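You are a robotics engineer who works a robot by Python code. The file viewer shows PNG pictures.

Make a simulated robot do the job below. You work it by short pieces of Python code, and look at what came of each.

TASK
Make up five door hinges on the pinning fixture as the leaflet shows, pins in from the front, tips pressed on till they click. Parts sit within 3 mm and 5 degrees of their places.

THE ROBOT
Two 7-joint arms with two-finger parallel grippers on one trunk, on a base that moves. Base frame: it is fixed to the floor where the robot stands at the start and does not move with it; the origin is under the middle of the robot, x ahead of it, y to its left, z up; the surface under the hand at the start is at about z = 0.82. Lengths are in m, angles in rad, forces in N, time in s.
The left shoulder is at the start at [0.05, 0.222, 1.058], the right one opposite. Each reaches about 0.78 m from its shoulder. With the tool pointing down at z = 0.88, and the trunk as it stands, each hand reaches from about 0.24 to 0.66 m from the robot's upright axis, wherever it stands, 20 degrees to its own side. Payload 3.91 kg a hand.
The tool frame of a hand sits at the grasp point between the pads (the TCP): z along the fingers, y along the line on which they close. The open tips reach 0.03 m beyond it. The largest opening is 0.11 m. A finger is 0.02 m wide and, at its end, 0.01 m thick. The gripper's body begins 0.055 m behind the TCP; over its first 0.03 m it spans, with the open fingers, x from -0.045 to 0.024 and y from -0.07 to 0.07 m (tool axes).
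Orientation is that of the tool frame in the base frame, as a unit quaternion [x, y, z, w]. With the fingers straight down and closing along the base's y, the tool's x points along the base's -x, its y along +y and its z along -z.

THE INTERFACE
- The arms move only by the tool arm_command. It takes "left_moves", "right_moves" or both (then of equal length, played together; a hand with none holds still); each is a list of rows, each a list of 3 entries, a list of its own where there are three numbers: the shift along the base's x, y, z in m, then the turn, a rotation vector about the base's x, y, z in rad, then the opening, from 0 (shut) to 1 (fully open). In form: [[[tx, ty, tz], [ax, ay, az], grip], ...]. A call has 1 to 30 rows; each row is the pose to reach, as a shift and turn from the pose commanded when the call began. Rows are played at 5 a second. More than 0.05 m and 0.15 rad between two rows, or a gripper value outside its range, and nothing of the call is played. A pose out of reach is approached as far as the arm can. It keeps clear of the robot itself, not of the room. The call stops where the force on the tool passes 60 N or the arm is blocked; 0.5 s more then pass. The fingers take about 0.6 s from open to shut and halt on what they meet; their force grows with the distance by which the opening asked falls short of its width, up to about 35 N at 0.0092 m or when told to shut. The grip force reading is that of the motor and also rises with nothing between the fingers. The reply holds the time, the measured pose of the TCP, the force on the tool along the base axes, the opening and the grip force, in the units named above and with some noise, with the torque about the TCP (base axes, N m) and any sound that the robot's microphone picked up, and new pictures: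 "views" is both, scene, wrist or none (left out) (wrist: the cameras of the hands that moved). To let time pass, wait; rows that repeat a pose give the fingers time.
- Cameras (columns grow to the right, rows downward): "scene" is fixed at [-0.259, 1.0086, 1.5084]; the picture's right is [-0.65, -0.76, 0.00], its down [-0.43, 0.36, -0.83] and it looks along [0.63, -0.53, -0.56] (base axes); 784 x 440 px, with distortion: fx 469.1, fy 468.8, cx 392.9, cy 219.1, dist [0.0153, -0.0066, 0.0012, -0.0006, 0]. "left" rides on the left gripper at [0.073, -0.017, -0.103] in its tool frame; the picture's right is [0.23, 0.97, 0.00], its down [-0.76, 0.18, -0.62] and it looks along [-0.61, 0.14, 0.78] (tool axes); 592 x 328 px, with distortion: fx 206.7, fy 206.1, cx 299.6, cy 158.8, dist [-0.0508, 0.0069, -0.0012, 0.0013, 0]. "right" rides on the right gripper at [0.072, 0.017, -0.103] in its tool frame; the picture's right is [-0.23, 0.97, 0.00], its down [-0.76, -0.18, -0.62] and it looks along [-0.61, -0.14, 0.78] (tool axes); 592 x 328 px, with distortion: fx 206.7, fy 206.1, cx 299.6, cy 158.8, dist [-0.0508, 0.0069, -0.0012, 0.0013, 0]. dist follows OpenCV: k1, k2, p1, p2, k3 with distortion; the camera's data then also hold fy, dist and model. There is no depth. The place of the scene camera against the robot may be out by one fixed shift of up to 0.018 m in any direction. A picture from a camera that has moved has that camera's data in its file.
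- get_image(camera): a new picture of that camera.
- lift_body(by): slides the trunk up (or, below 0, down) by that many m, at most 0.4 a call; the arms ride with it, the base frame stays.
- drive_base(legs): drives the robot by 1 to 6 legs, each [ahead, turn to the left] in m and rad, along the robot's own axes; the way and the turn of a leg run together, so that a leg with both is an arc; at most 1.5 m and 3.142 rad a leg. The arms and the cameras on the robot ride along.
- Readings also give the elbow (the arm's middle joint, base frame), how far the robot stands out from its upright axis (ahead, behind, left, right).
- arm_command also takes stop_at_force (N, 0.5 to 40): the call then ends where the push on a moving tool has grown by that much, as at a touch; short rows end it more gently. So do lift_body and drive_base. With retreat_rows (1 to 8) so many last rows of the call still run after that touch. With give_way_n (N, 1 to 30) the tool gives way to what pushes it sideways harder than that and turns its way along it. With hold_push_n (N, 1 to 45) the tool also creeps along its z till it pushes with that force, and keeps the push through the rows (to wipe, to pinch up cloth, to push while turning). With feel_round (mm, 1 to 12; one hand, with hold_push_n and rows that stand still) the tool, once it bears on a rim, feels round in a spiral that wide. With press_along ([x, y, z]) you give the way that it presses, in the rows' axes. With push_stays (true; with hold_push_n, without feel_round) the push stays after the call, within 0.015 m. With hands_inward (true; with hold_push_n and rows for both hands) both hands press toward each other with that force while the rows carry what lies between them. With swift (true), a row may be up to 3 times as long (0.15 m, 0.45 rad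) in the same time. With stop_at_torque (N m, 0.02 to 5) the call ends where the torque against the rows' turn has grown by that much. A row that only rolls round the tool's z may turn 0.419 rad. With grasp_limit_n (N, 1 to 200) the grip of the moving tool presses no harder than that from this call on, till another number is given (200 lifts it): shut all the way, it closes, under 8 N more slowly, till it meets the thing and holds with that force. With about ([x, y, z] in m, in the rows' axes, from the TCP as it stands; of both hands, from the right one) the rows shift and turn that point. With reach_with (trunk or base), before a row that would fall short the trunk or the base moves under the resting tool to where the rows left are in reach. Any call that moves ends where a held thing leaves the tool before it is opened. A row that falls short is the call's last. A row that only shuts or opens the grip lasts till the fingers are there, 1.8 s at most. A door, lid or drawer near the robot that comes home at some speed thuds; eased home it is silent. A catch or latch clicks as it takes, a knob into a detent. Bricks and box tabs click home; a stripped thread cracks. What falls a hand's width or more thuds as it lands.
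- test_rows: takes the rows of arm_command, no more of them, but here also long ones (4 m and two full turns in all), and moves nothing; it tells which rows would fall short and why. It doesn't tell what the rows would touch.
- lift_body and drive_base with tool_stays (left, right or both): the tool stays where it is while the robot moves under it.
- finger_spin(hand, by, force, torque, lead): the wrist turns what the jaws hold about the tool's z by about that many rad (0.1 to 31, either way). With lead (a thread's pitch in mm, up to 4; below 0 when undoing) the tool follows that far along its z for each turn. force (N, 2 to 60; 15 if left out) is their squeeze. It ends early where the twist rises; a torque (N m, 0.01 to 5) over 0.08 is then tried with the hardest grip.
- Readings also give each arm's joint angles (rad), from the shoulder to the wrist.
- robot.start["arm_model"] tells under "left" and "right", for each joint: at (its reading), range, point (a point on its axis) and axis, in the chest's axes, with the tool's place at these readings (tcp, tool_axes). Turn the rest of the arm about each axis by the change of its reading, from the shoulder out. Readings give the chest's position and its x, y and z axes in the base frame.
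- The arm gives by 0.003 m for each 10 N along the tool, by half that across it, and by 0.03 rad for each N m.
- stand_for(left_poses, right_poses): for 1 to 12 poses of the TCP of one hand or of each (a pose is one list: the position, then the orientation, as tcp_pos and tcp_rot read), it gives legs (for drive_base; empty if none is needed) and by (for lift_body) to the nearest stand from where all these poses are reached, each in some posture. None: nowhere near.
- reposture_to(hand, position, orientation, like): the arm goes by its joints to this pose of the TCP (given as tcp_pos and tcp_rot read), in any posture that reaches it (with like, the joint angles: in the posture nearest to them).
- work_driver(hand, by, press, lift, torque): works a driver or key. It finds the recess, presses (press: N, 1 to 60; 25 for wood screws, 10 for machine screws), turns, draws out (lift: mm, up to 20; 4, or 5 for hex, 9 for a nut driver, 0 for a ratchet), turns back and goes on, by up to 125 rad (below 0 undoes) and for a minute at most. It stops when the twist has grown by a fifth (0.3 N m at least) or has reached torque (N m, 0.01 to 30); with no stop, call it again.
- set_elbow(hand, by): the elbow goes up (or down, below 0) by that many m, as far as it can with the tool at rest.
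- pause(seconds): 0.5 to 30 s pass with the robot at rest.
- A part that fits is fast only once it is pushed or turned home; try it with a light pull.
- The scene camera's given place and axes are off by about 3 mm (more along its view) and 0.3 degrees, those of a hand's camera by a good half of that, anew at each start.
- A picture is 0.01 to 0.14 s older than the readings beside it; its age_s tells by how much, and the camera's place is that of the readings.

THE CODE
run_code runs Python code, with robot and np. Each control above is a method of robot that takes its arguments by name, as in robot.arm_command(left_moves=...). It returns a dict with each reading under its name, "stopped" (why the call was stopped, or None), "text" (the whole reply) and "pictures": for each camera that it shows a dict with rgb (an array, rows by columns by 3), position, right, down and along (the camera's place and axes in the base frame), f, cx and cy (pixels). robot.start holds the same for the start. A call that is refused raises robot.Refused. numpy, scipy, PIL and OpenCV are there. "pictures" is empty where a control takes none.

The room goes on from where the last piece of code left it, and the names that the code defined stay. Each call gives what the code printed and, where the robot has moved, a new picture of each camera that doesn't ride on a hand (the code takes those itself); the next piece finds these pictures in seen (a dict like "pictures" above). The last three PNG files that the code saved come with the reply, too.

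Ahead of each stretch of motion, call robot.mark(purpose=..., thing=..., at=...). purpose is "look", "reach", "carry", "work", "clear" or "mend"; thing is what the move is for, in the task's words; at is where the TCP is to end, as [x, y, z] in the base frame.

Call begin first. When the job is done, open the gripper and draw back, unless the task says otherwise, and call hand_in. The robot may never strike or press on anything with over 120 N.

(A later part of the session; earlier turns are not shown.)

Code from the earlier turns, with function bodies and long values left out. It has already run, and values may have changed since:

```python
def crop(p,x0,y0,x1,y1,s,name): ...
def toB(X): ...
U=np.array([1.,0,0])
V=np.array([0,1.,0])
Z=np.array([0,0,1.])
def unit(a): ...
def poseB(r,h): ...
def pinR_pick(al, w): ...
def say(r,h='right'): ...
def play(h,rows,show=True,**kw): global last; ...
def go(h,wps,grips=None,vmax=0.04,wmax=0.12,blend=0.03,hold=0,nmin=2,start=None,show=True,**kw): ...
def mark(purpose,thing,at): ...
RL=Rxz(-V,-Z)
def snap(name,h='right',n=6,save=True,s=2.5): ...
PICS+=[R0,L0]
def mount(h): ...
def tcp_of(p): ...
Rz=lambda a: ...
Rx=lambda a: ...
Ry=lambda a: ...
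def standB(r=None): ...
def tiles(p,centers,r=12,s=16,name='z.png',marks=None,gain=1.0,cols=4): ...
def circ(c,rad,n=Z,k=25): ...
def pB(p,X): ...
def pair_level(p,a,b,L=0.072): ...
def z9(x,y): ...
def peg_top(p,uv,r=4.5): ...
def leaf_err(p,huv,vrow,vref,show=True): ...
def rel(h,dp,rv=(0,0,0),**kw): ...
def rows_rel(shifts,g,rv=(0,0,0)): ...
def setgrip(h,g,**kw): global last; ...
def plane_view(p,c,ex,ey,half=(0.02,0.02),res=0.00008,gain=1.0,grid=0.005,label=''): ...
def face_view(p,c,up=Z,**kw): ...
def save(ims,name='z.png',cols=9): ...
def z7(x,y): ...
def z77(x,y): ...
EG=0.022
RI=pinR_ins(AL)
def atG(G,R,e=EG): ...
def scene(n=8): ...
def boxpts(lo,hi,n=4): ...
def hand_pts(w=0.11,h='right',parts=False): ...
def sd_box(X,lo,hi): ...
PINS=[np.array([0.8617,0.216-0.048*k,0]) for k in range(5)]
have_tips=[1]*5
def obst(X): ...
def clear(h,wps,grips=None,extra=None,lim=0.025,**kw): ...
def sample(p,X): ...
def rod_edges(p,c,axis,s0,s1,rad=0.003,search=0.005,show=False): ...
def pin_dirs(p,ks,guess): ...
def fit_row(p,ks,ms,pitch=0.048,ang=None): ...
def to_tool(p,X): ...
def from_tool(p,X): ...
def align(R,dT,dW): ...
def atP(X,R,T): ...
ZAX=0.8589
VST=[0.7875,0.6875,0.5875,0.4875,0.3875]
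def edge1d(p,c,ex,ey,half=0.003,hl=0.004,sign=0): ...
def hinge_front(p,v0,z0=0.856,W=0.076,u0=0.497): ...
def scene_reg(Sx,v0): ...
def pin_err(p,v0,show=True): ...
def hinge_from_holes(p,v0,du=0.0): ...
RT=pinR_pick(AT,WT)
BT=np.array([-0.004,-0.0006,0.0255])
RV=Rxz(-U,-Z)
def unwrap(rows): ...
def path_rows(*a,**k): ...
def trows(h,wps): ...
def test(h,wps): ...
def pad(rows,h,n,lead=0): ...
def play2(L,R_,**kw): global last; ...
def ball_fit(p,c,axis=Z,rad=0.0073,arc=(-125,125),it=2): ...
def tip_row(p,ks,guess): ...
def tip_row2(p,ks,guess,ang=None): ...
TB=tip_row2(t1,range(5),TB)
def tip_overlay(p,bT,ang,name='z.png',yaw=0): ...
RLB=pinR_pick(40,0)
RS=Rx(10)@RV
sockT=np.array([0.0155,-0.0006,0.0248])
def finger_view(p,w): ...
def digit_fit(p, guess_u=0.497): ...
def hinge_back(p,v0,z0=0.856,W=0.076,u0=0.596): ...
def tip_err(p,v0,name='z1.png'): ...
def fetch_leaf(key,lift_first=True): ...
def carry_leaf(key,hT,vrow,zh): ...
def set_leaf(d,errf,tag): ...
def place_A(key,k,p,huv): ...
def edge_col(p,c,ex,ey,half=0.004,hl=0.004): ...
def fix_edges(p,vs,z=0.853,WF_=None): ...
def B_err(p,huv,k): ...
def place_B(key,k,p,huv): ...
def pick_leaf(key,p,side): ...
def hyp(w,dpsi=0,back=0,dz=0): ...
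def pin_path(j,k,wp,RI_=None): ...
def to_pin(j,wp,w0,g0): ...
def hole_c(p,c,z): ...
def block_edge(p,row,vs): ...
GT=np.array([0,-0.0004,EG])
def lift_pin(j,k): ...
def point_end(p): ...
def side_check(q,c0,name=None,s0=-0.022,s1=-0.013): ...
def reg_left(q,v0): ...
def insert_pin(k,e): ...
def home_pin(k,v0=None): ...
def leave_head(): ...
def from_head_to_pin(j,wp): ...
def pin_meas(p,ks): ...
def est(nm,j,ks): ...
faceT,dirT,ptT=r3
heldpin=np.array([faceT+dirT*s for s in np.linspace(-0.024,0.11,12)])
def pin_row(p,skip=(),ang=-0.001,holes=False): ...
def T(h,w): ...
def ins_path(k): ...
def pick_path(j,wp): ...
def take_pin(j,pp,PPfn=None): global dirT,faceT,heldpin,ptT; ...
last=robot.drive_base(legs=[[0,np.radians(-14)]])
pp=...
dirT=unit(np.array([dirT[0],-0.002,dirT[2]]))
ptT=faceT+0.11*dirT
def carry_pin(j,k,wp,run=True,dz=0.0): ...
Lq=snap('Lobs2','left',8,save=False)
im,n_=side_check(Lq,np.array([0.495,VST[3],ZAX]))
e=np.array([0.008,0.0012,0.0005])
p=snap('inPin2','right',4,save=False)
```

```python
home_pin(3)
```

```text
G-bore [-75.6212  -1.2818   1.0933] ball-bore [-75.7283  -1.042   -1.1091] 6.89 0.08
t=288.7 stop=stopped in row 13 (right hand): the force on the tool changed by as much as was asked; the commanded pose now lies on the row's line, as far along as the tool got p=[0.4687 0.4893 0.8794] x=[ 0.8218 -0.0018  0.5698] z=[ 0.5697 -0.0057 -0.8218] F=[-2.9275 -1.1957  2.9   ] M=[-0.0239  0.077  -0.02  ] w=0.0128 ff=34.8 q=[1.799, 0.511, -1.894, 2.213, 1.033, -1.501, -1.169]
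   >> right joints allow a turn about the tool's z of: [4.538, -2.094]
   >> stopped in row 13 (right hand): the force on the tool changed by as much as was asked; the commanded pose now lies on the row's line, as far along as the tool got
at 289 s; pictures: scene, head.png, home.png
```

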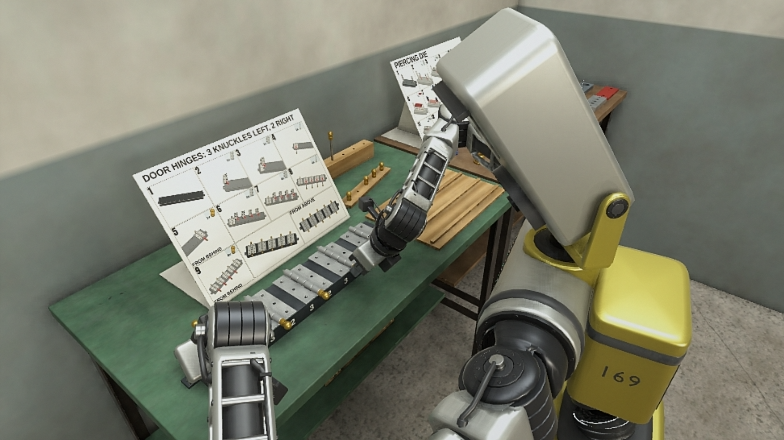

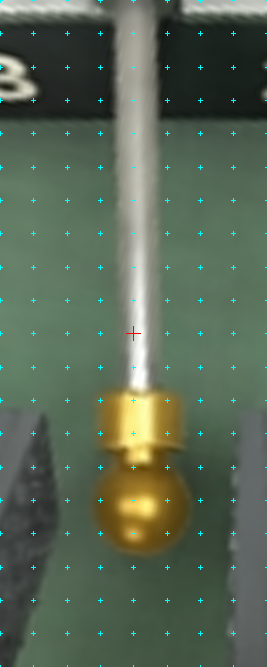

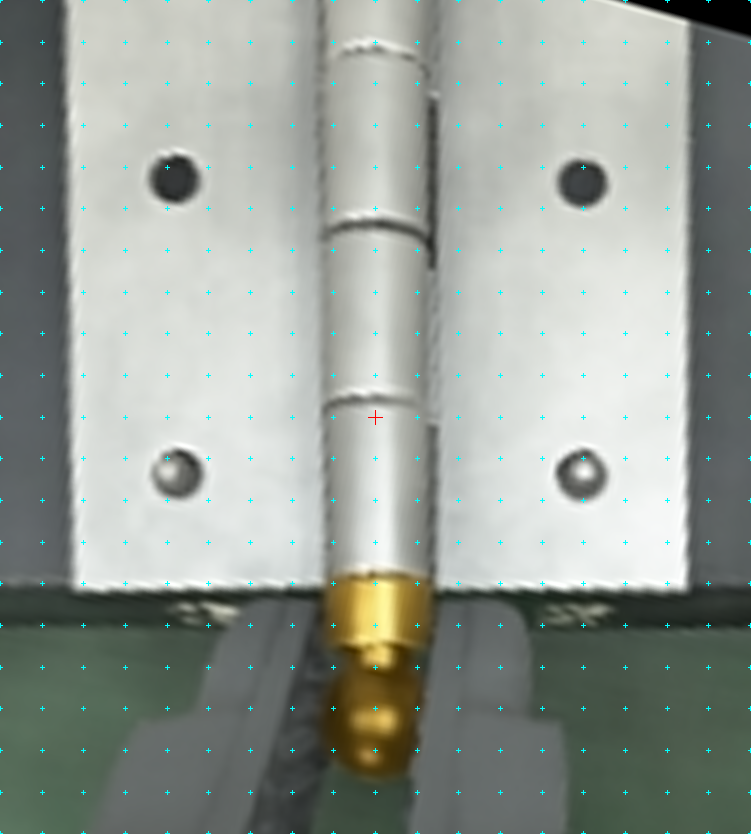

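```python
PK={p['name']:p for p in PICS}
def hole_c2(p,c,z=0.8683):
    # bearing of a dark hole: centroid in the plane of the block top, window kept on the top face
    cc=np.r_[c[:2],z]
    w=plane_view(p,cc,-V,U,half=(0.008,0.009),res=0.0002,grid=0).astype(float)[...,0]
    prof=w.mean(0); x=np.arange(len(prof)); bgm=(x<12)|(x>len(prof)-13)
    bg=np.polyval(np.polyfit(x[bgm],prof[bgm],1),x); a=np.clip(bg-prof,0,None); a=np.clip(a-0.3*a.max(),0,None)
    return cc-V*((a*x).sum()/a.sum()*0.0002-0.008)
def hole_c3(p,c,z=0.8683):
    cc=np.r_[c[:2],z]; o=toB(p['position']); ray=unit(np.r_[(cc-o)[:2],0]); ex=np.cross(ray,Z)
    w=plane_view(p,cc,ex,ray,half=(0.008,0.008),res=0.0002,grid=0).astype(float)[...,0]
    prof=w.mean(0); x=np.arange(len(prof)); bgm=(x<10)|(x>len(prof)-11)
    bg=np.polyval(np.polyfit(x[bgm],prof[bgm],1),x); a=np.clip(bg-prof,0,None); a=np.clip(a-0.3*a.max(),0,None)
    return cc+ex*((a*x).sum()/a.sum()*0.0002-0.008)
def row_all(p,pins,holes):
    ks=[];ms=[]
    for k in range(5):
        uv=pB(p,PINS[k]+[0,0,0.870])[0]
        if not(12<uv[0]<580 and 8<uv[1]<300): continue
        if k in pins: m,w,off=rod_edges(p,np.r_[PINS[k][:2],0],Z,0.872,0.878,search=0.004)
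        elif k in holes: m=hole_c3(p,PINS[k])
        else: continue
        ks.append(k); ms.append(m)
    print(ks,end=' '); row=fit_row(p,ks,np.array(ms),ang=-0.001); row[2]=-0.001
    return row,[np.r_[row[:2]+k*0.048*np.array([np.sin(-0.001),-1]),0] for k in range(5)]
for nm,pins,holes in (('prePin2',[1,2],[0,3,4]),('atPin2',[1,2],[0,3,4]),('atPin3',[1,2,3],[0,4])):
    print(nm); row_all(PK[nm],pins,[]); row_all(PK[nm],pins,holes); row_all(PK[nm],[],holes)
```

```text
prePin2
[1, 2] row [0.8627 0.2147 0.    ] res mm [-0. -0.  0.]
[0, 1, 2, 3, 4] row [0.8629 0.2147 0.    ] res mm [ 0.057  -0.0365  0.0149 -0.1577  0.1377  0.    ]
[0, 3, 4] row [0.8629 0.2147 0.    ] res mm [ 0.0369 -0.1616  0.1385  0.    ]
atPin2
[1, 2] row [0.8621 0.2152 0.    ] res mm [0. 0. 0.]
[0, 1, 2, 3, 4] row [0.8626 0.2152 0.    ] res mm [-0.0906 -0.0314  0.1139  0.2582 -0.2949  0.    ]
[0, 3, 4] row [0.8626 0.2152 0.    ] res mm [-0.0654  0.2939 -0.2609  0.    ]
atPin3
[1, 2, 3] row [0.8622 0.2169 0.    ] res mm [ 0.0164 -0.0307  0.016   0.    ]
[0, 1, 2, 3, 4] row [0.8618 0.2169 0.    ] res mm [-0.1003  0.1687 -0.0179 -0.1162  0.0628  0.    ]
[0, 4] row [0.8616 0.2169 0.    ] res mm [-0.  0.  0.]
at 289 s; pictures: none, as the robot has not moved
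```

```python
leave_head()
wp=-7
p0,R0_=poseB(last,'right')
pp=to_pin(1,wp,[(p0+[-0.012,0,0.035],R0_),((0.51,0.39,0.965),Rz(-5)@RL),((0.66,0.20,0.96),Rz(20)@pinR_pick(40,wp))],[0.25]*3)
```

```text
30 rows; near: {('finger', 'fixture'): (np.float64(0.0122), 0), ('finger', 'block'): (np.float64(0.0136), 29), ('finger', 'pin1'): (np.float64(0.0125), 29)}
TEST: every row is in reach
t=296.0 stop=None p=[0.8155 0.1721 0.9074] x=[-0.5732  0.0703 -0.8164] z=[ 0.8106 -0.0971 -0.5775] F=[ 0.4554  0.2065 -0.8   ] M=[ 0.0119  0.0076 -0.01  ] w=0.0272 ff=0.0 q=[1.51, 0.876, -1.621, 0.988, 0.991, -0.649, 0.761]
   >> right joints allow a turn about the tool's z of: [2.443, -4.014]
at 296 s; pictures: scene, right_cam.png
```

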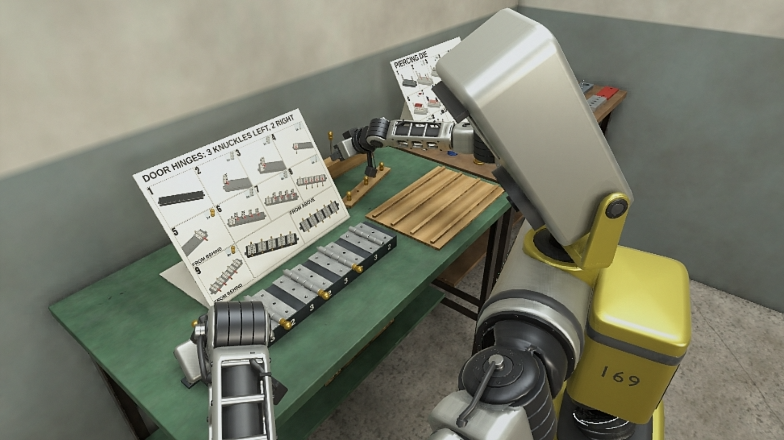

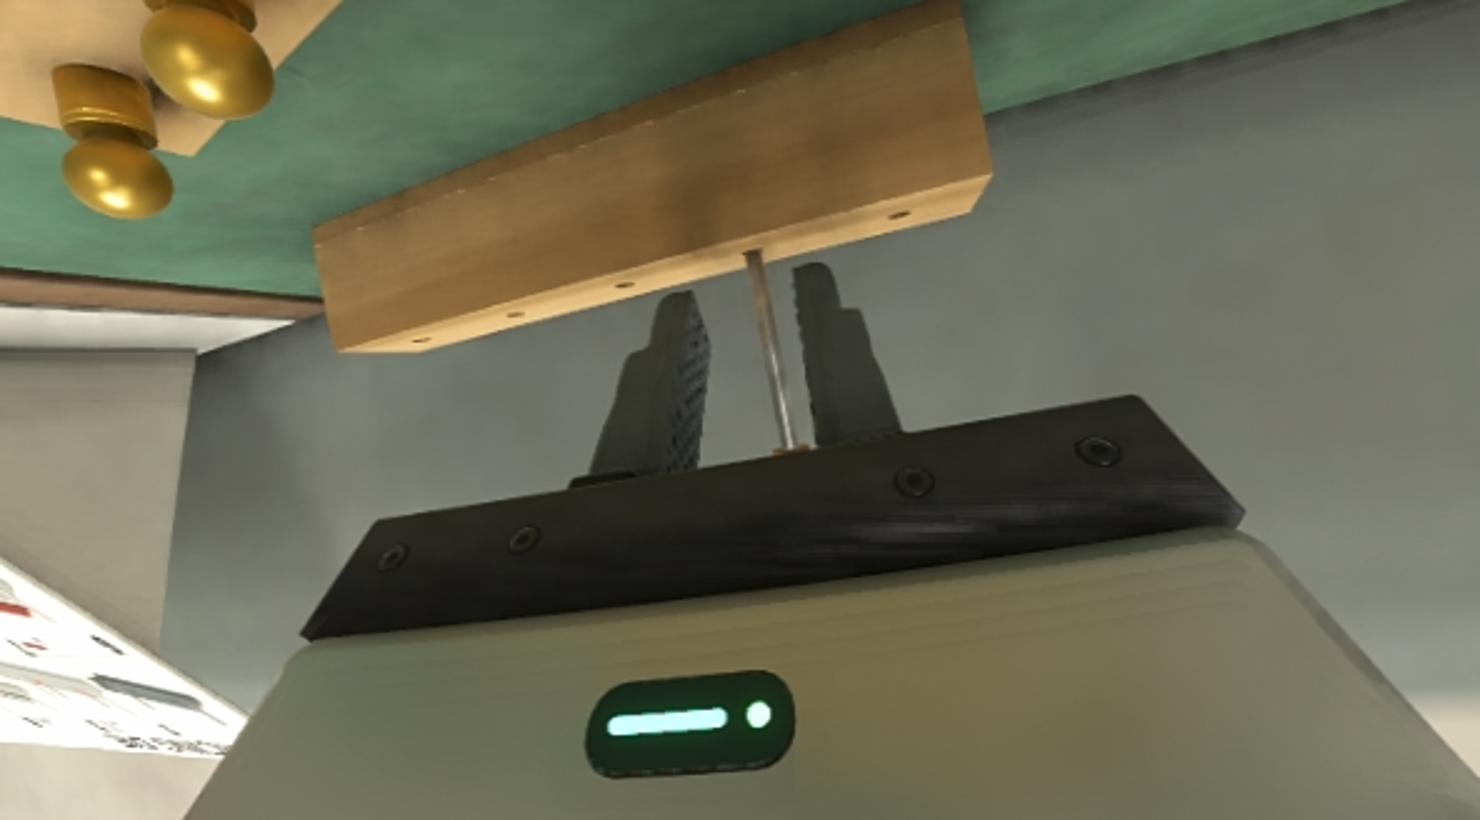

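```python
take_pin(1,pp,lambda p: row_all(p,[1],[0,2,3]))
lift_pin(1,4)
for b in (0.05,0.06,0.07,0.08): print(b,T('right',hyp(ins_path(4),0,b))[:100])
```

```text
[0, 1, 2, 3] row [0.8621 0.2151 0.    ] res mm [ 0.0593 -0.1245  0.0746 -0.0052  0.    ]
block 0.8694043502126836 shift [28.2404 -1.3185 -1.0698]
[0, 1, 2, 3] row [0.8619 0.2163 0.    ] res mm [-0.0064 -0.0871  0.22   -0.1344  0.    ]
lateral -1.2853208106657599
t=298.8 stop=None p=[0.8429 0.1711 0.9072] x=[-0.575   0.0742 -0.8148] z=[ 0.8082 -0.1032 -0.5797] F=[0.2169 0.0544 0.    ] M=[-0.0412 -0.0011  0.    ] w=0.0046 ff=35.3 q=[1.492, 0.737, -1.585, 0.721, 1.124, -0.602, 0.572]
   >> right joints allow a turn about the tool's z of: [2.618, -3.665]
faceT [-0.0337  0.0003 -0.0016] dirT [ 0.8162 -0.0001  0.5778] ptT [0.0561 0.0003 0.0619]
t=300.5 stop=None p=[0.8404 0.1701 0.962 ] x=[-0.575   0.0742 -0.8148] z=[ 0.8082 -0.1032 -0.5797] F=[0.0432 0.1953 0.4   ] M=[-0.0195  0.0043 -0.03  ] w=0.0046 ff=34.8 q=[1.614, 0.754, -1.618, 0.754, 1.183, -0.7, 0.525]
   >> right joints allow a turn about the tool's z of: [2.618, -3.491]
0.05 right hand would fall short: row 2 (row 2: joint 4 at its end (1 is at the shoulder); short by 0.003
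0.06 every row is in reach
0.07 every row is in reach
0.08 every row is in reach
at 301 s; pictures: scene, pt.png
```

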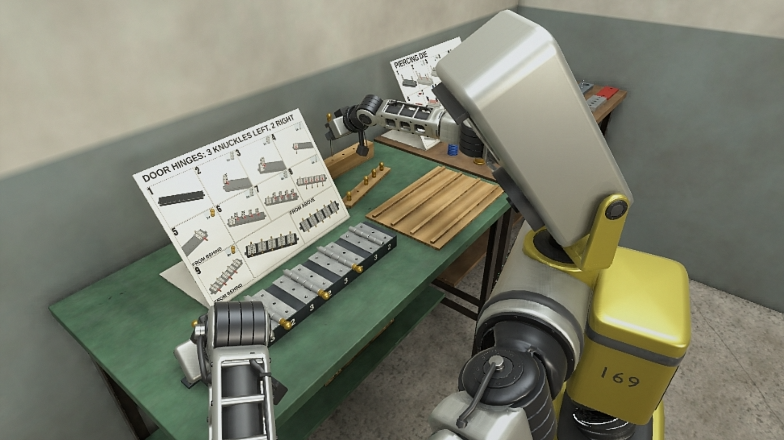

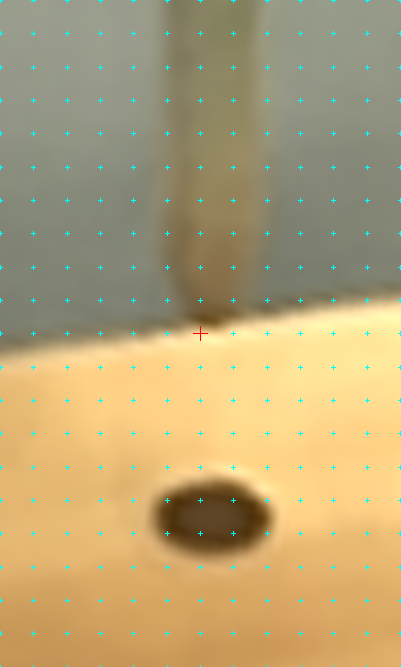

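```python
last=robot.drive_base(legs=[[-0.075,0]]); print(last['stopped'],standB()); say(last,'right')
RIa=align(RI,dirT,U); k=4
w=[atG((0.66,0.19,0.975),Rz(20)@pinR_pick(42,wp)),((0.53,0.30,0.985),Rz(-10)@RL),atP((0.478,VST[k]-0.015,0.895),RIa,ptT),atP((0.4885,VST[k],ZAX),RIa,ptT)]
clear('right',w,extra=heldpin,vmax=0.045,wmax=0.135,lim=0.015); t=T('right',w+[atP((0.55,VST[k],ZAX),RIa,ptT)]); print(t); assert 'every row' in t
go('right',w,vmax=0.045,wmax=0.135); print('elbow',toB(last['right_elbow']))
p=snap('hovPin1','right',8)
print(point_end(p)); e=pin_err(p,VST[4])
Lq=snap('Lobs1','left',8,save=False)
im,n_=side_check(Lq,np.array([0.495,VST[4],ZAX]))
save([im],'side.png')
```

```text
None [-0.0288  0.4851 11.5293]
t=301.8 stop=None p=[0.7649 0.1553 0.9622] x=[-0.5747  0.076  -0.8148] z=[ 0.8082 -0.1041 -0.5797] F=[ 0.2169  0.0544 -0.1   ] M=[-0.0076  0.0119  0.02  ] w=0.0046 ff=35.3 q=[1.613, 0.754, -1.618, 0.754, 1.183, -0.698, 0.525]
30 rows; near: {('held', 'fixture'): (np.float64(0.0055), 29)}
every row is in reach
t=308.2 stop=None p=[0.4078 0.3872 0.8751] x=[ 0.8178 -0.      0.5755] z=[ 0.5755  0.0025 -0.8178] F=[-0.4666  0.2057 -1.    ] M=[ 0.0119  0.0076 -0.01  ] w=0.0046 ff=35.0 q=[1.719, 0.89, -1.854, 2.354, 0.904, -1.466, -1.398]
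   >> right joints allow a turn about the tool's z of: [5.061, -1.92]
elbow [0.3003 0.1008 1.0821]
(np.float64(-0.00017358667806048028), np.float64(-0.0006500000000000386))
bore [0.4972 0.3873 0.8592] point [0.4899 0.3843 0.8572] seen off -0.65 dir [ 1.      0.0034 -0.0033] ERR [7.3062 2.4347 1.9254]
n [ 0.     -0.307   0.9517] pin offset along n -3.93 w 5.9  further back -5.38 w 5.2
at 308 s; pictures: scene, right_cam.png, z.png, side.png
```

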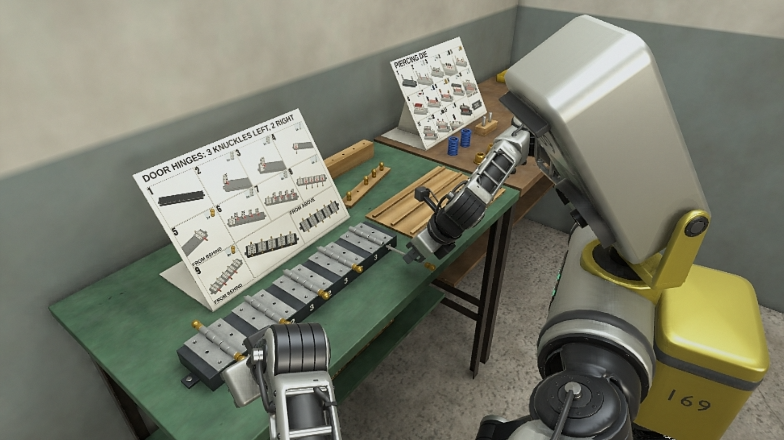

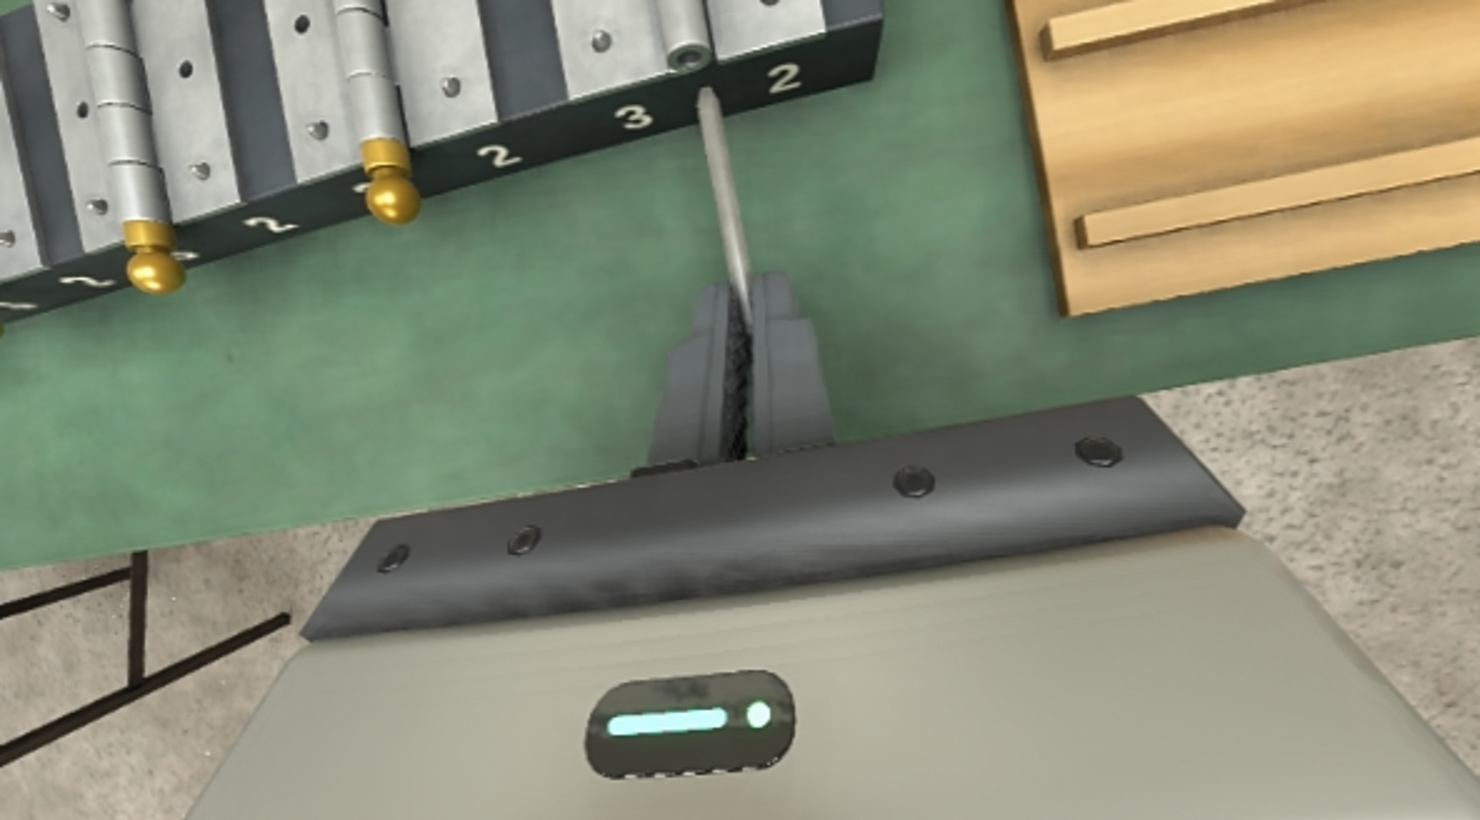

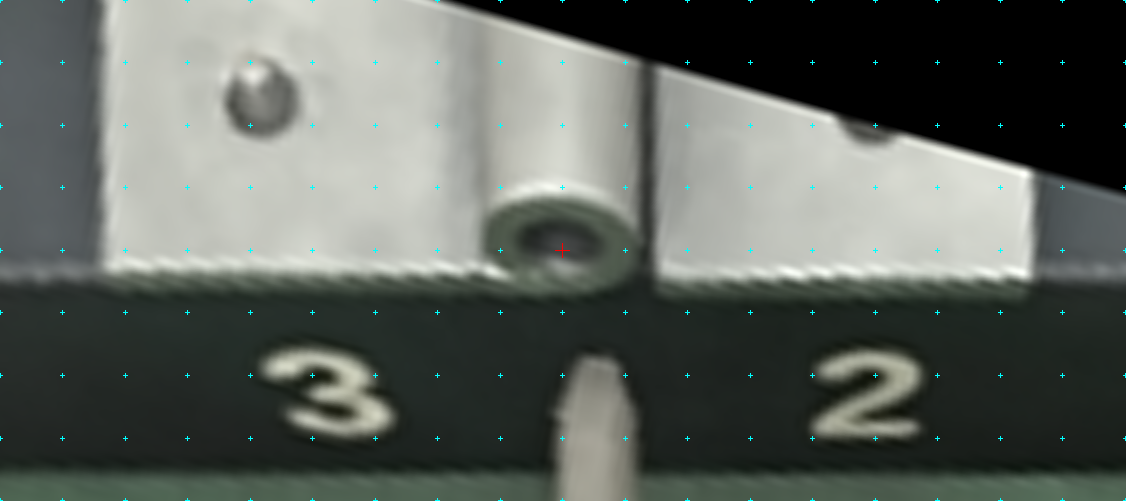

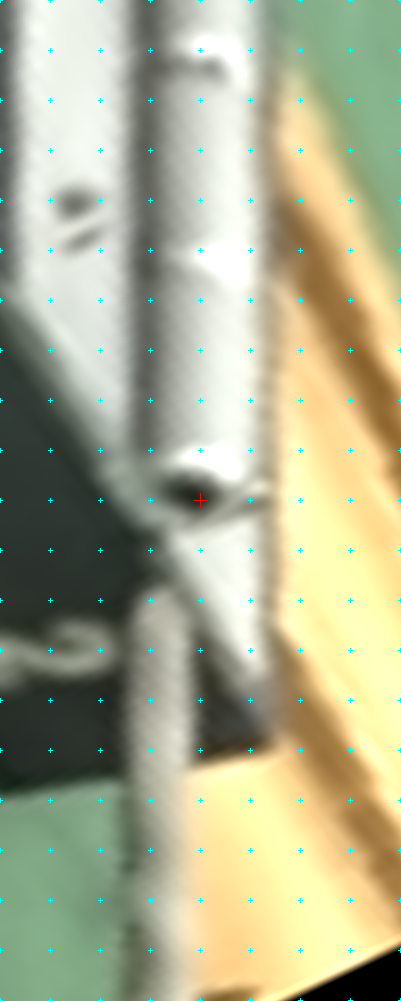

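```python
e=np.array([0.0075,0.0024,0.0032])
insert_pin(4,e)
p=snap('inPin1','right',4,save=False)
crop(p,150,0,450,200,3,'in.png')
```

```text
t=311.2 stop=None p=[0.4654 0.3897 0.88  ] x=[0.8154 0.0009 0.5789] z=[ 0.5789  0.0003 -0.8154] F=[-0.4225 -0.521  -1.5   ] M=[-0.0098  0.0944 -0.06  ] w=0.0046 ff=34.6 q=[1.744, 0.855, -1.859, 2.145, 0.951, -1.358, -1.539]
   >> right joints allow a turn about the tool's z of: [5.411, -1.745]
at 311 s; pictures: scene, in.png
```

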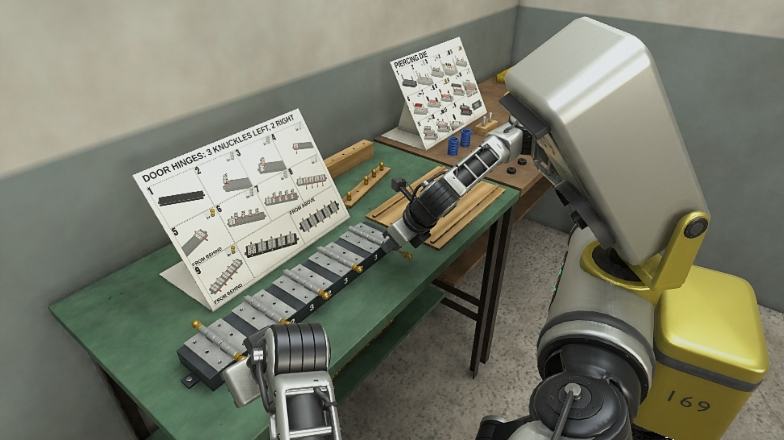

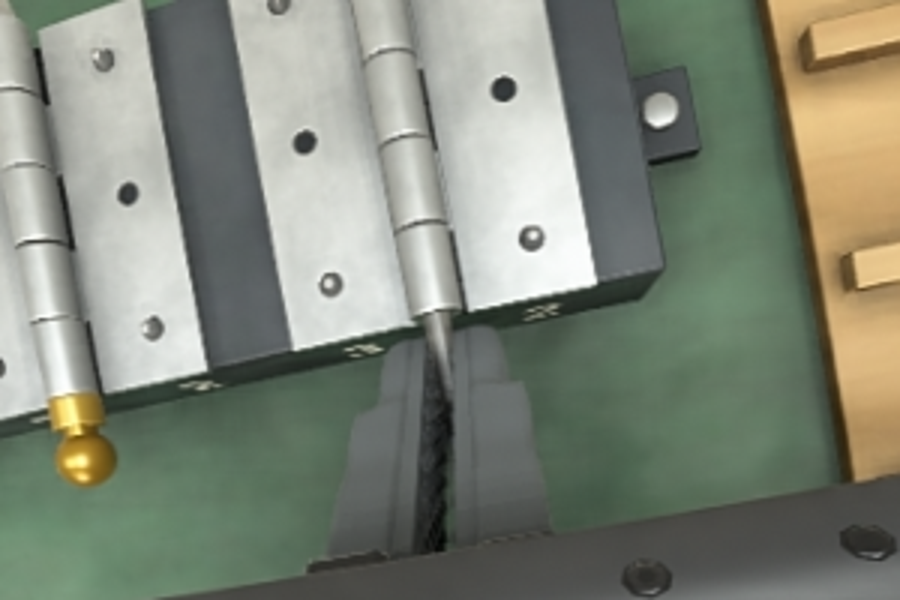

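```python
home_pin(4)
```

```text
G-bore [-76.9327  -1.2971   2.8465] ball-bore [-75.3194  -0.1434  -0.9519] 6.93 0.16
t=316.9 stop=None p=[0.4667 0.3899 0.882 ] x=[0.8217 0.0008 0.57  ] z=[ 0.57   -0.0007 -0.8216] F=[-7.7325 -1.1566  2.3   ] M=[-0.0283  0.1497 -0.01  ] w=0.0124 ff=34.8 q=[1.747, 0.855, -1.854, 2.133, 0.97, -1.353, -1.559]
   >> right joints allow a turn about the tool's z of: [6.109, -1.745]
at 317 s; pictures: scene, head.png, home.png
```

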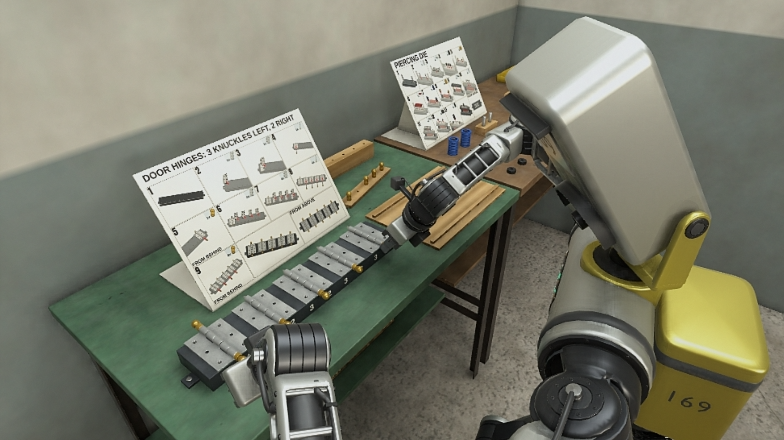

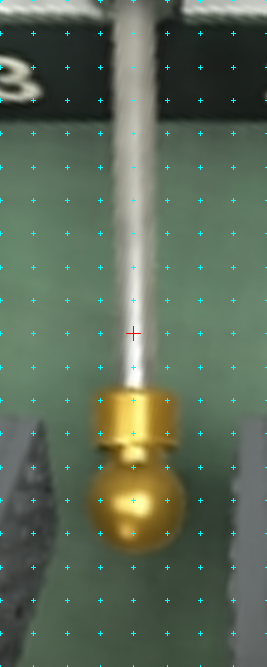

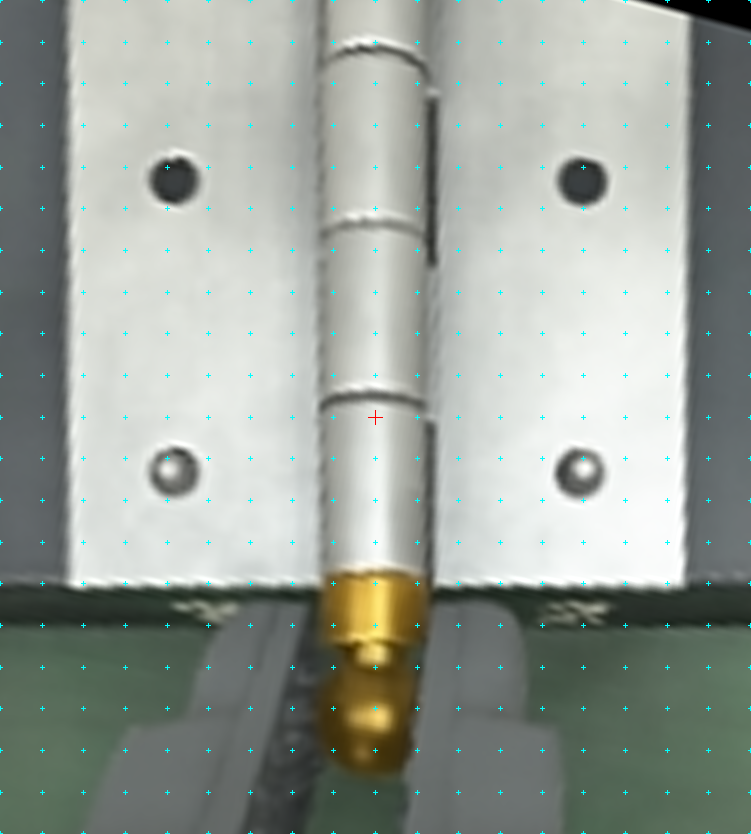

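```python
print('RT',RT,'BT',BT,'RV',RV,'RS',RS,'RLB',RLB,'sockT',sockT,'RL',RL,'TB',TB,'GT',GT,'EG',EG, sep='\n')
for nm in ['preTip1','atTip1','gripTip1','preFlat1','flat1','flat1b','firm1','Lpre','Lpre2','hovTip1','Lat','hovTip1b','Lpush','hovTip1c','hovTip1d','onTip1','pullTip1']:
    print(nm,tcp_of(PK[nm])[0])
```

```text
RT
[[-0.6287 -0.2079  0.7493]
 [-0.1336  0.9781  0.1593]
 [-0.766   0.     -0.6428]]
BT
[-0.004  -0.0006  0.0255]
RV
[[-1.  0. -0.]
 [ 0.  1. -0.]
 [ 0. -0. -1.]]
RS
[[-1.      0.      0.    ]
 [ 0.      0.9848  0.1736]
 [ 0.      0.1736 -0.9848]]
RLB
[[-0.766  -0.      0.6428]
 [-0.      1.      0.    ]
 [-0.6428  0.     -0.766 ]]
sockT
[ 0.0155 -0.0006  0.0248]
RL
[[ 0. -1. -0.]
 [-1.  0. -0.]
 [ 0.  0. -1.]]
TB
[array([0.7182, 0.2559, 0.847 ]), array([0.7273, 0.2088, 0.847 ]), array([0.7364, 0.1617, 0.847 ]), array([0.7454, 0.1145, 0.847 ]), array([0.7545, 0.0674, 0.847 ])]
GT
[ 0.     -0.0004  0.022 ]
EG
0.022
preTip1 [0.6811 0.198  0.8838]
atTip1 [0.7043 0.2079 0.8598]
gripTip1 [0.7041 0.2048 0.8607]
preFlat1 [0.6558 0.1937 0.8679]
flat1 [0.6749 0.1947 0.8534]
flat1b [0.6764 0.1943 0.8508]
firm1 [0.6764 0.1943 0.8508]
Lpre [0.3861 0.7873 0.9408]
Lpre2 [0.4482 0.7858 0.8819]
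hovTip1 [0.6266 0.7849 0.8849]
Lat [0.4603 0.7886 0.8758]
hovTip1b [0.6259 0.7839 0.8862]
Lpush [0.4634 0.7885 0.8764]
hovTip1c [0.6241 0.7828 0.8815]
hovTip1d [0.6235 0.782  0.8834]
onTip1 [0.6121 0.7839 0.8843]
pullTip1 [0.6125 0.7837 0.8835]
at 317 s; pictures: none, as the robot has not moved
```

```python
def T2(wl,wr):
    n=max(len(wl),len(wr)); wl=[wl[0]]*(n-len(wl))+wl; wr=[wr[0]]*(n-len(wr))+wr
    return robot.test_rows(left_moves=trows('left',wl),right_moves=trows('right',wr))['text']
def tip_pick_path(j,w=12):
    RT_=pinR_pick(50,w); b=TB[j]
    return [((0.52,0.30,0.95),Rz(10)@RL),atP(b-0.035*RT_[:,2],RT_,BT),atP(b,RT_,BT)]
def flat_path(v): return [atP((0.660,v,0.843),RV,BT),atP((0.681,v,0.825),RV,BT)]
def seat_path(k,R): return [atP((0.62,VST[k]-0.05,0.92),R,sockT),atP((0.6115,VST[k],ZAX),R,sockT),atP((0.593,VST[k],ZAX),R,sockT)]
def left_path(k,R): return [atG((0.43,VST[k]+0.05,0.92),R),atG((0.462,VST[k],ZAX+0.006),R),atG((0.485,VST[k],ZAX),R)]
import re
def short(t): return 'ok' if 'every row' in t else re.sub(r'; (another|no clear|with reach).*?(\)|$)',')',t)[:260]
for dpsi,back in ((0,0),(0,-0.04),(0,-0.075)):
    print('=== ',dpsi,back)
    for j in (4,3,2,0):
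        print(' pick',j,short(T('right',hyp(tip_pick_path(j,12 if j else 25)+flat_path(max(0.12,min(TB[j][1],0.2))),dpsi,back))))
    for k in (4,3):
        for nm,R in (('RLB',RLB),('a30',pinR_pick(30,0)),('a40r-20',Rx(-20)@RLB),('a40r20',Rx(20)@RLB)):
            print(' st',k,nm,short(T2(hyp(left_path(k,R),dpsi,back),hyp(tip_pick_path(3)[:2]+flat_path(0.15)[:1]+seat_path(k,RV),dpsi,back))))
```

```text
===  0 0
 pick 4 right hand would fall short: row 3, 4, 5 (row 3: the arm is stretched; short by 0.006 m and 0.0 rad)
 pick 3 right hand would fall short: row 4, 5 (row 4: the arm is stretched; short by 0.026 m and 0.489 rad)
 pick 2 right hand would fall short: row 4, 5 (row 4: the arm is stretched; short by 0.012 m and 0.262 rad)
 pick 0 right hand would fall short: row 4, 5 (row 4: joint 4 at its end (1 is at the shoulder); short by 0.008 m and 0.192 rad)
 st 4 RLB right hand would fall short: row 3, 4 (row 3: the arm is stretched; short by 0.014 m and 0.262 rad)
 st 4 a30 right hand would fall short: row 3, 4 (row 3: the arm is stretched; short by 0.014 m and 0.262 rad)
 st 4 a40r-20 right hand would fall short: row 3, 4 (row 3: the arm is stretched; short by 0.014 m and 0.262 rad)
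 st 4 a40r20 left hand would fall short: row 5, 6 (row 5: the arm would meet the other arm; short by 0.032 m and 0.0 rad)
right hand would fall short: row 3, 4, 5 (row 3: the arm is stretched; short by 0.014 m and 0.262 rad)
 st 3 RLB right hand would fall short: row 3, 4, 5, 6 (row 3: the arm is stretched; short by 0.014 m and 0.262 rad)
 st 3 a30 right hand would fall short: row 3, 4, 5, 6 (row 3: the arm is stretched; short by 0.014 m and 0.262 rad)
 st 3 a40r-20 right hand would fall short: row 3, 4, 5, 6 (row 3: the arm is stretched; short by 0.014 m and 0.262 rad)
 st 3 a40r20 right hand would fall short: row 3, 4, 5, 6 (row 3: the arm is stretched; short by 0.014 m and 0.262 rad)
===  0 -0.04
 pick 4 right hand would fall short: row 5 (row 5: the arm is stretched; short by 0.022 m and 0.0 rad)
 pick 3 right hand would fall short: row 5 (row 5: the arm is stretched; short by 0.022 m and 0.0 rad)
 pick 2 right hand would fall short: row 5 (row 5: the arm is stretched; short by 0.008 m and 0.0 rad)
 pick 0 ok
 st 4 RLB ok
 st 4 a30 ok
 st 4 a40r-20 ok
 st 4 a40r20 left hand would fall short: row 5, 6 (row 5: joint 2 at its end (1 is at the shoulder); short by 0.032 m and 0.0 rad)
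 st 3 RLB ok
 st 3 a30 ok
 st 3 a40r-20 ok
 st 3 a40r20 ok
===  0 -0.075
 pick 4 ok
 pick 3 ok
 pick 2 ok
 pick 0 ok
 st 4 RLB ok
 st 4 a30 ok
 st 4 a40r-20 ok
 st 4 a40r20 left hand would fall short: row 5, 6 (row 5: joint 2 at its end (1 is at the shoulder); short by 0.043 m and 0.0 rad)
 st 3 RLB ok
 st 3 a30 ok
 st 3 a40r-20 ok
 st 3 a40r20 ok
at 317 s; pictures: scene
```

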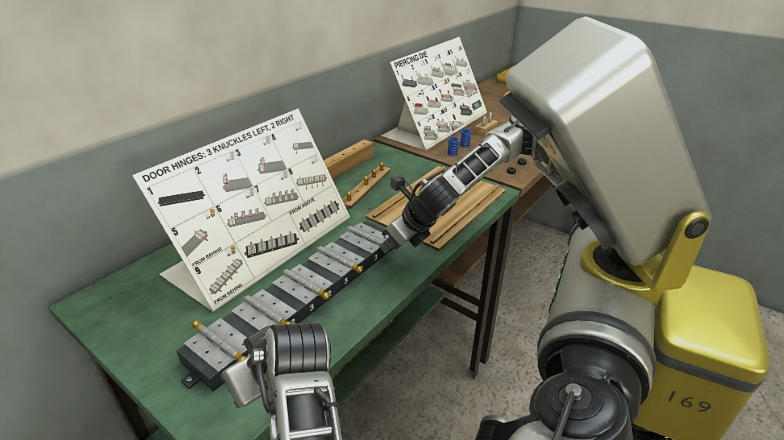

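```python
def tip_wps(j,w,vf):
    RT_=pinR_pick(50,w); b=TB[j]
    app=[((0.53,0.33,0.955),Rz(10)@RL),(atP(b-0.07*RT_[:,2]+[0,-0.02,0.01],RT_,BT)[0],Rz(30)@pinR_pick(30,w-10)),atP(b-0.035*RT_[:,2],RT_,BT)]
    at=[atP(b,RT_,BT)]
    out=[atP(b+[0,0,0.014],RT_,BT),atP((0.685,0.5*(vf+b[1]) if j==0 else vf,0.864),pinR_pick(22 if j==0 else 15,4),BT),atP((0.660,vf,0.843),RV,BT)]
    return app,at,out
for w in (8,12,20):
    app,at,out=tip_wps(0,w,0.2); print('w',w)
    clear('right',app+at,[0.28]*4,start=(np.array([0.53,0.39,0.955]),RL),lim=0.03)
    clear('right',out,[0.13]*3,start=at[0],lim=0.03)
```

```text
w 8
20 rows; near: {('finger', 'leaflet'): (np.float64(0.0246), 19), ('finger', 'tip0'): (np.float64(0.0067), 18), ('cam', 'tray'): (np.float64(-0.0004), 19), ('finger', 'table'): (np.float64(0.0134), 19), ('cam', 'table'): (np.float64(0.0256), 19)}
10 rows; near: {('finger', 'table'): (np.float64(0.0185), 9), ('finger', 'tip0'): (np.float64(-0.0013), 0), ('cam', 'tray'): (np.float64(0.0108), 0), ('finger', 'tray'): (np.float64(0.014), 9), ('body', 'leaflet'): (np.float64(0.0276), 6)}
w 12
20 rows; near: {('finger', 'tip0'): (np.float64(0.0062), 18), ('cam', 'tray'): (np.float64(-0.0004), 19), ('finger', 'table'): (np.float64(0.0134), 19), ('finger', 'leaflet'): (np.float64(0.026), 19), ('cam', 'table'): (np.float64(0.0256), 19)}
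10 rows; near: {('finger', 'table'): (np.float64(0.0185), 9), ('finger', 'tip0'): (np.float64(-0.0013), 0), ('cam', 'tray'): (np.float64(0.0109), 0), ('finger', 'tray'): (np.float64(0.014), 9), ('body', 'leaflet'): (np.float64(0.0279), 6)}
w 20
19 rows; near: {('finger', 'tip0'): (np.float64(0.0054), 18), ('cam', 'tray'): (np.float64(-0.0004), 18), ('finger', 'table'): (np.float64(0.0134), 18), ('finger', 'leaflet'): (np.float64(0.0271), 18), ('cam', 'table'): (np.float64(0.0256), 18)}
11 rows; near: {('finger', 'table'): (np.float64(0.0185), 10), ('finger', 'tip0'): (np.float64(-0.0012), 0), ('cam', 'tray'): (np.float64(0.0103), 0), ('finger', 'tray'): (np.float64(0.014), 10), ('body', 'leaflet'): (np.float64(0.027), 7)}
at 317 s; pictures: none, as the robot has not moved
```

```python
leave_head()
p0,R0_=poseB(last,'right')
w=[(p0+[-0.012,0,0.035],R0_),((0.465,0.365,0.955),Rz(0)@RL)]
print(T('right',w)); go('right',w,[0.26,0.28],vmax=0.04,wmax=0.135)
app,at,out=tip_wps(0,12,0.2)
mark('reach','tip',at[0][0])
last=robot.drive_base(legs=[[0.075,0]]); print(last['stopped'],standB()); say(last,'right'); say(last,'left')
w=app[1:]
clear('right',w,[0.28]*2,lim=0.02); t=T('right',w+at+out+flat_path(0.2)); print(t); assert 'every row' in t
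go('right',w,[0.28]*2,vmax=0.04,wmax=0.135)
pp=snap('preTip0','right',8)
```

```text
every row is in reach
t=321.3 stop=None p=[0.4654 0.3652 0.9543] x=[ 0.0004 -1.      0.0003] z=[ 0.0028 -0.0003 -1.    ] F=[-0.3681 -0.7379  0.3   ] M=[-0.026 -0.025  0.01 ] w=0.03 ff=0.1 q=[1.782, 0.808, -1.592, 1.681, 1.726, -1.684, -0.492]
   >> right joints allow a turn about the tool's z of: [3.491, -2.443]
None [ 0.0417  0.4973 11.472 ]
t=322.6 stop=None p=[0.5397 0.381  0.9535] x=[ 0.006  -1.      0.0003] z=[ 0.0028 -0.0003 -1.    ] F=[ 1.0084  0.3914 -0.1   ] M=[ 0.0076 -0.0119 -0.02  ] w=0.03 ff=0.0 q=[1.782, 0.806, -1.592, 1.681, 1.726, -1.684, -0.494]
t=322.6 stop=None p=[0.4319 0.843  0.9705] x=[-0.7513  0.1566 -0.6411] z=[ 0.6267 -0.1352 -0.7674] F=[-0.1521  0.2385  0.9   ] M=[-0.0217 -0.0054 -0.02  ] w=0.0308 ff=0.0 q=[1.223, 1.316, -0.974, 2.19, 1.349, -1.201, 0.469]
16 rows; near: {}
every row is in reach
t=325.8 stop=None p=[0.6696 0.2447 0.8833] x=[-0.6292 -0.1277 -0.7667] z=[ 0.7495  0.1618 -0.642 ] F=[-0.6731  0.661  -0.7   ] M=[ 0.0217  0.0054 -0.02  ] w=0.03 ff=0.0 q=[1.4, 1.251, -1.56, 1.759, 0.894, -0.716, 0.817]
   >> right joints allow a turn about the tool's z of: [2.269, -4.189]
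at 326 s; pictures: scene, right_cam.png
```

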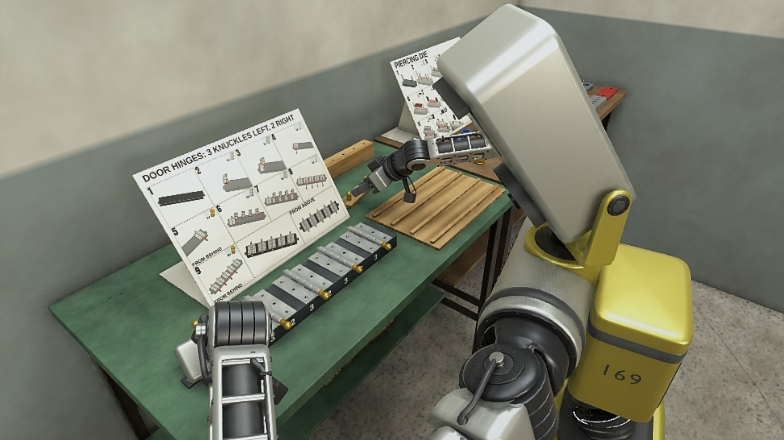

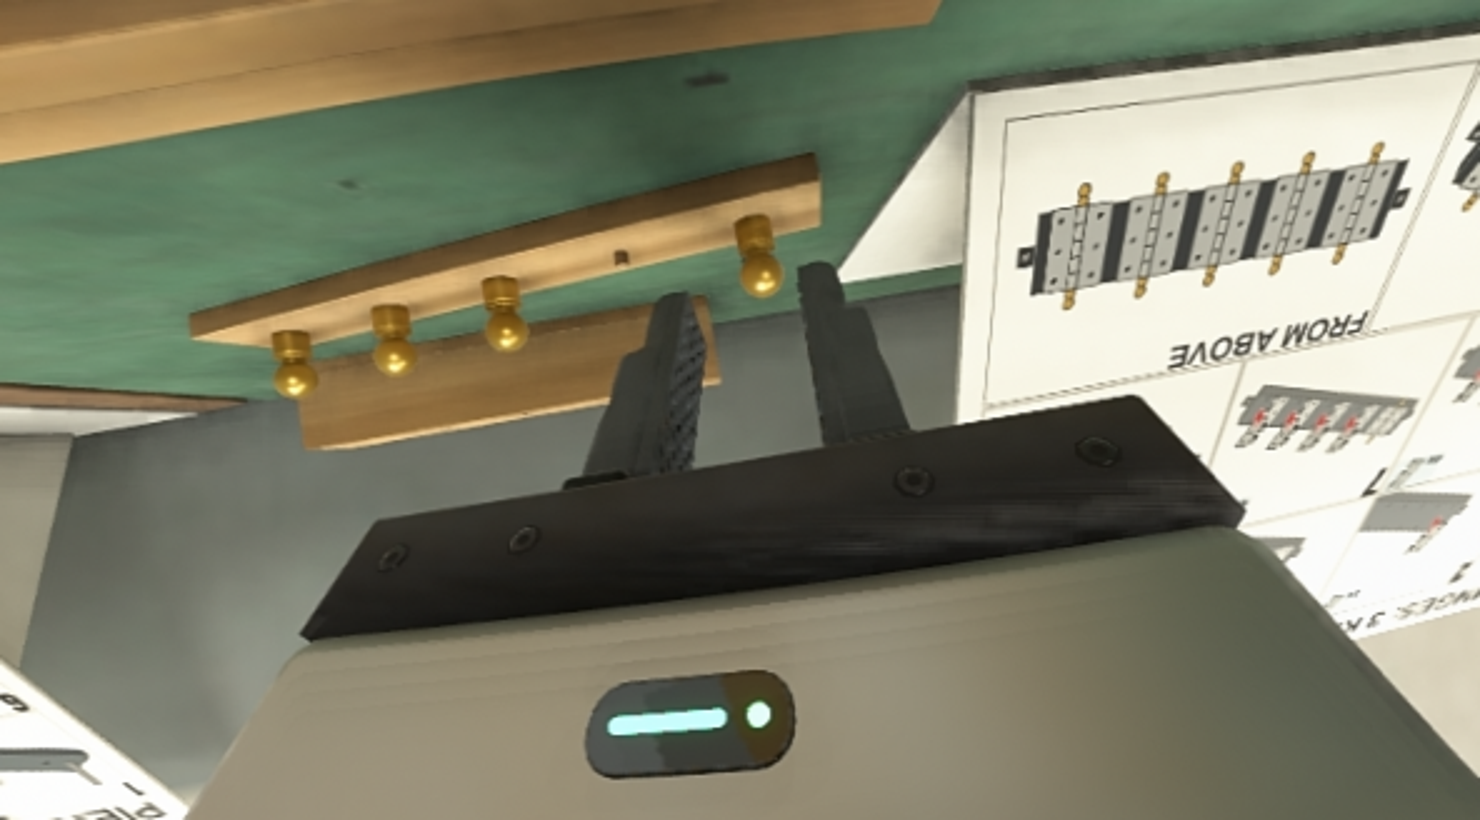

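```python
def ball_z(p,b):
    c,r_,er=ball_fit(p,b,axis=Z); o=toB(p['position']); s=np.linalg.norm((b-o)[:2])/np.linalg.norm((c-o)[:2]); cc=o+(c-o)*s
    return cc,r_*s,er
for nm,j,ks in (('preTip1',1,[0,1,2,3]),('atTip1',1,[0,1,2]),('preTip0',0,[0,2,3])):
    TB_=tip_row2(PK.get(nm,pp),ks,TB); print(nm,TB_[j],ball_z(PK.get(nm,pp),TB_[j]), 'inTool',to_tool(PK.get(nm,pp),ball_z(PK.get(nm,pp),TB_[j])[0]))
b=ball_z(pp,TB_[0])[0]; d=b-from_tool(pp,BT); print('shift',d*1000)
```

```text
0 [0.7182 0.2559 0.832 ] 12.4 -0.0
1 [0.7273 0.2087 0.832 ] 12.55 0.07
2 [0.7364 0.1617 0.832 ] 12.6 -0.0
3 [0.7455 0.1146 0.832 ] 12.6 -0.05
row [0.718  0.2558 0.1929] [-0.0078  0.0232 -0.0245  0.0091  0.0002]
preTip1 [0.7272 0.2087 0.847 ] (array([0.7272, 0.2088, 0.8473]), np.float64(0.006858835740340401), np.float64(0.42013485696341013)) inTool [-0.0026  0.0013  0.0598]
0 [0.7174 0.2578 0.832 ] 12.3 -2.05
1 [0.7272 0.2106 0.832 ] 12.5 -1.85
2 [0.7367 0.1632 0.832 ] 12.7 -1.6
row [0.7171 0.2577 0.194 ] [-0.      0.     -0.      0.0002]
atTip1 [0.7263 0.2106 0.847 ] (array([0.7263, 0.2105, 0.8461]), np.float64(0.006921941757935419), np.float64(0.07409147487804765)) inTool [-0.0038 -0.0019  0.0257]
0 [0.718  0.2573 0.832 ] 12.4 -1.4
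2 [0.7368 0.1627 0.832 ] 12.5 -1.15
3 [0.7459 0.1153 0.832 ] 12.6 -0.95
row [0.718  0.2573 0.189 ] [-0.      0.     -0.      0.0002]
preTip0 [0.718  0.2573 0.847 ] (array([0.718 , 0.2572, 0.8459]), np.float64(0.006895266246224619), np.float64(0.2632736883005346)) inTool [-0.003   0.003   0.0604]
shift [ 24.7369   8.9279 -23.1929]
at 326 s; pictures: none, as the robot has not moved
```

```python
def take_tip(j,pp,rowfn):
    b=ball_z(pp,rowfn(pp)[j])[0]; b[2]=0.5*(b[2]+0.8465); d=b-from_tool(pp,BT); print('shift',d*1000)
    assert 0.028<np.linalg.norm(d)<0.042
    r=rel('right',d,vmax=0.012,stop_at_force=5); assert not r['stopped']
    p2=snap('atTip%d'%j,'right',8,save=False); b=ball_z(p2,rowfn(p2)[j])[0]; bT=to_tool(p2,b); eT=bT-BT; print('ball in tool',bT,'err',eT*1000)
    assert np.abs(eT).max()<0.0035
    sh=tcp_of(p2)[1]@np.where(np.abs(eT)>[0.0012,0.0005,0.0012],eT*0.7,0)
    play('right',rows_rel([sh],0.2)+rows_rel([sh]*4,0.0),grasp_limit_n=7)
    assert 0.012<last['right_width']<0.015
    p3=snap('gripTip%d'%j,'right',8,save=False); have_tips[j]=0
    bT=bT-tcp_of(p2)[1].T@sh; bT[1]=-0.0006; print('bT',bT)
    tip_overlay(p3,bT,40); return bT
bT0=take_tip(0,pp,lambda p: tip_row2(p,[0,2,3],TB))
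```

```text
0 [0.718  0.2573 0.832 ] 12.4 -1.4
2 [0.7368 0.1627 0.832 ] 12.5 -1.15
3 [0.7459 0.1153 0.832 ] 12.6 -0.95
row [0.718  0.2573 0.189 ] [-0.      0.     -0.      0.0002]
shift [ 24.7369   8.9279 -22.9091]
t=327.6 stop=None p=[0.6953 0.2538 0.8599] x=[-0.6302 -0.1322 -0.7651] z=[ 0.7478  0.1617 -0.6439] F=[ 0.7267  0.044  -0.1   ] M=[0. 0. 0.] w=0.03 ff=0.0 q=[1.36, 1.155, -1.564, 1.634, 0.871, -0.667, 0.817]
   >> right joints allow a turn about the tool's z of: [4.014, -4.363]
0 [0.7181 0.2576 0.832 ] 12.55 -1.73
2 [0.7371 0.1632 0.832 ] 12.7 -1.7
3 [0.7464 0.1159 0.832 ] 12.35 -1.68
row [0.7181 0.2576 0.1932] [-0.      0.     -0.      0.0002]
ball in tool [-0.004  -0.0005  0.026 ] err [-0.0026  0.0539  0.5395]
t=330.4 stop=None p=[0.6955 0.254  0.8597] x=[-0.6302 -0.1322 -0.7651] z=[ 0.7478  0.1617 -0.6439] F=[ 0.1521 -0.2385  0.2   ] M=[-0.0098  0.0022 -0.01  ] w=0.0137 ff=8.6 q=[1.36, 1.155, -1.564, 1.632, 0.871, -0.667, 0.817]
   >> right joints allow a turn about the tool's z of: [4.014, -4.363]
bT [-0.004  -0.0006  0.026 ]
at 330 s; pictures: scene, z.png
```

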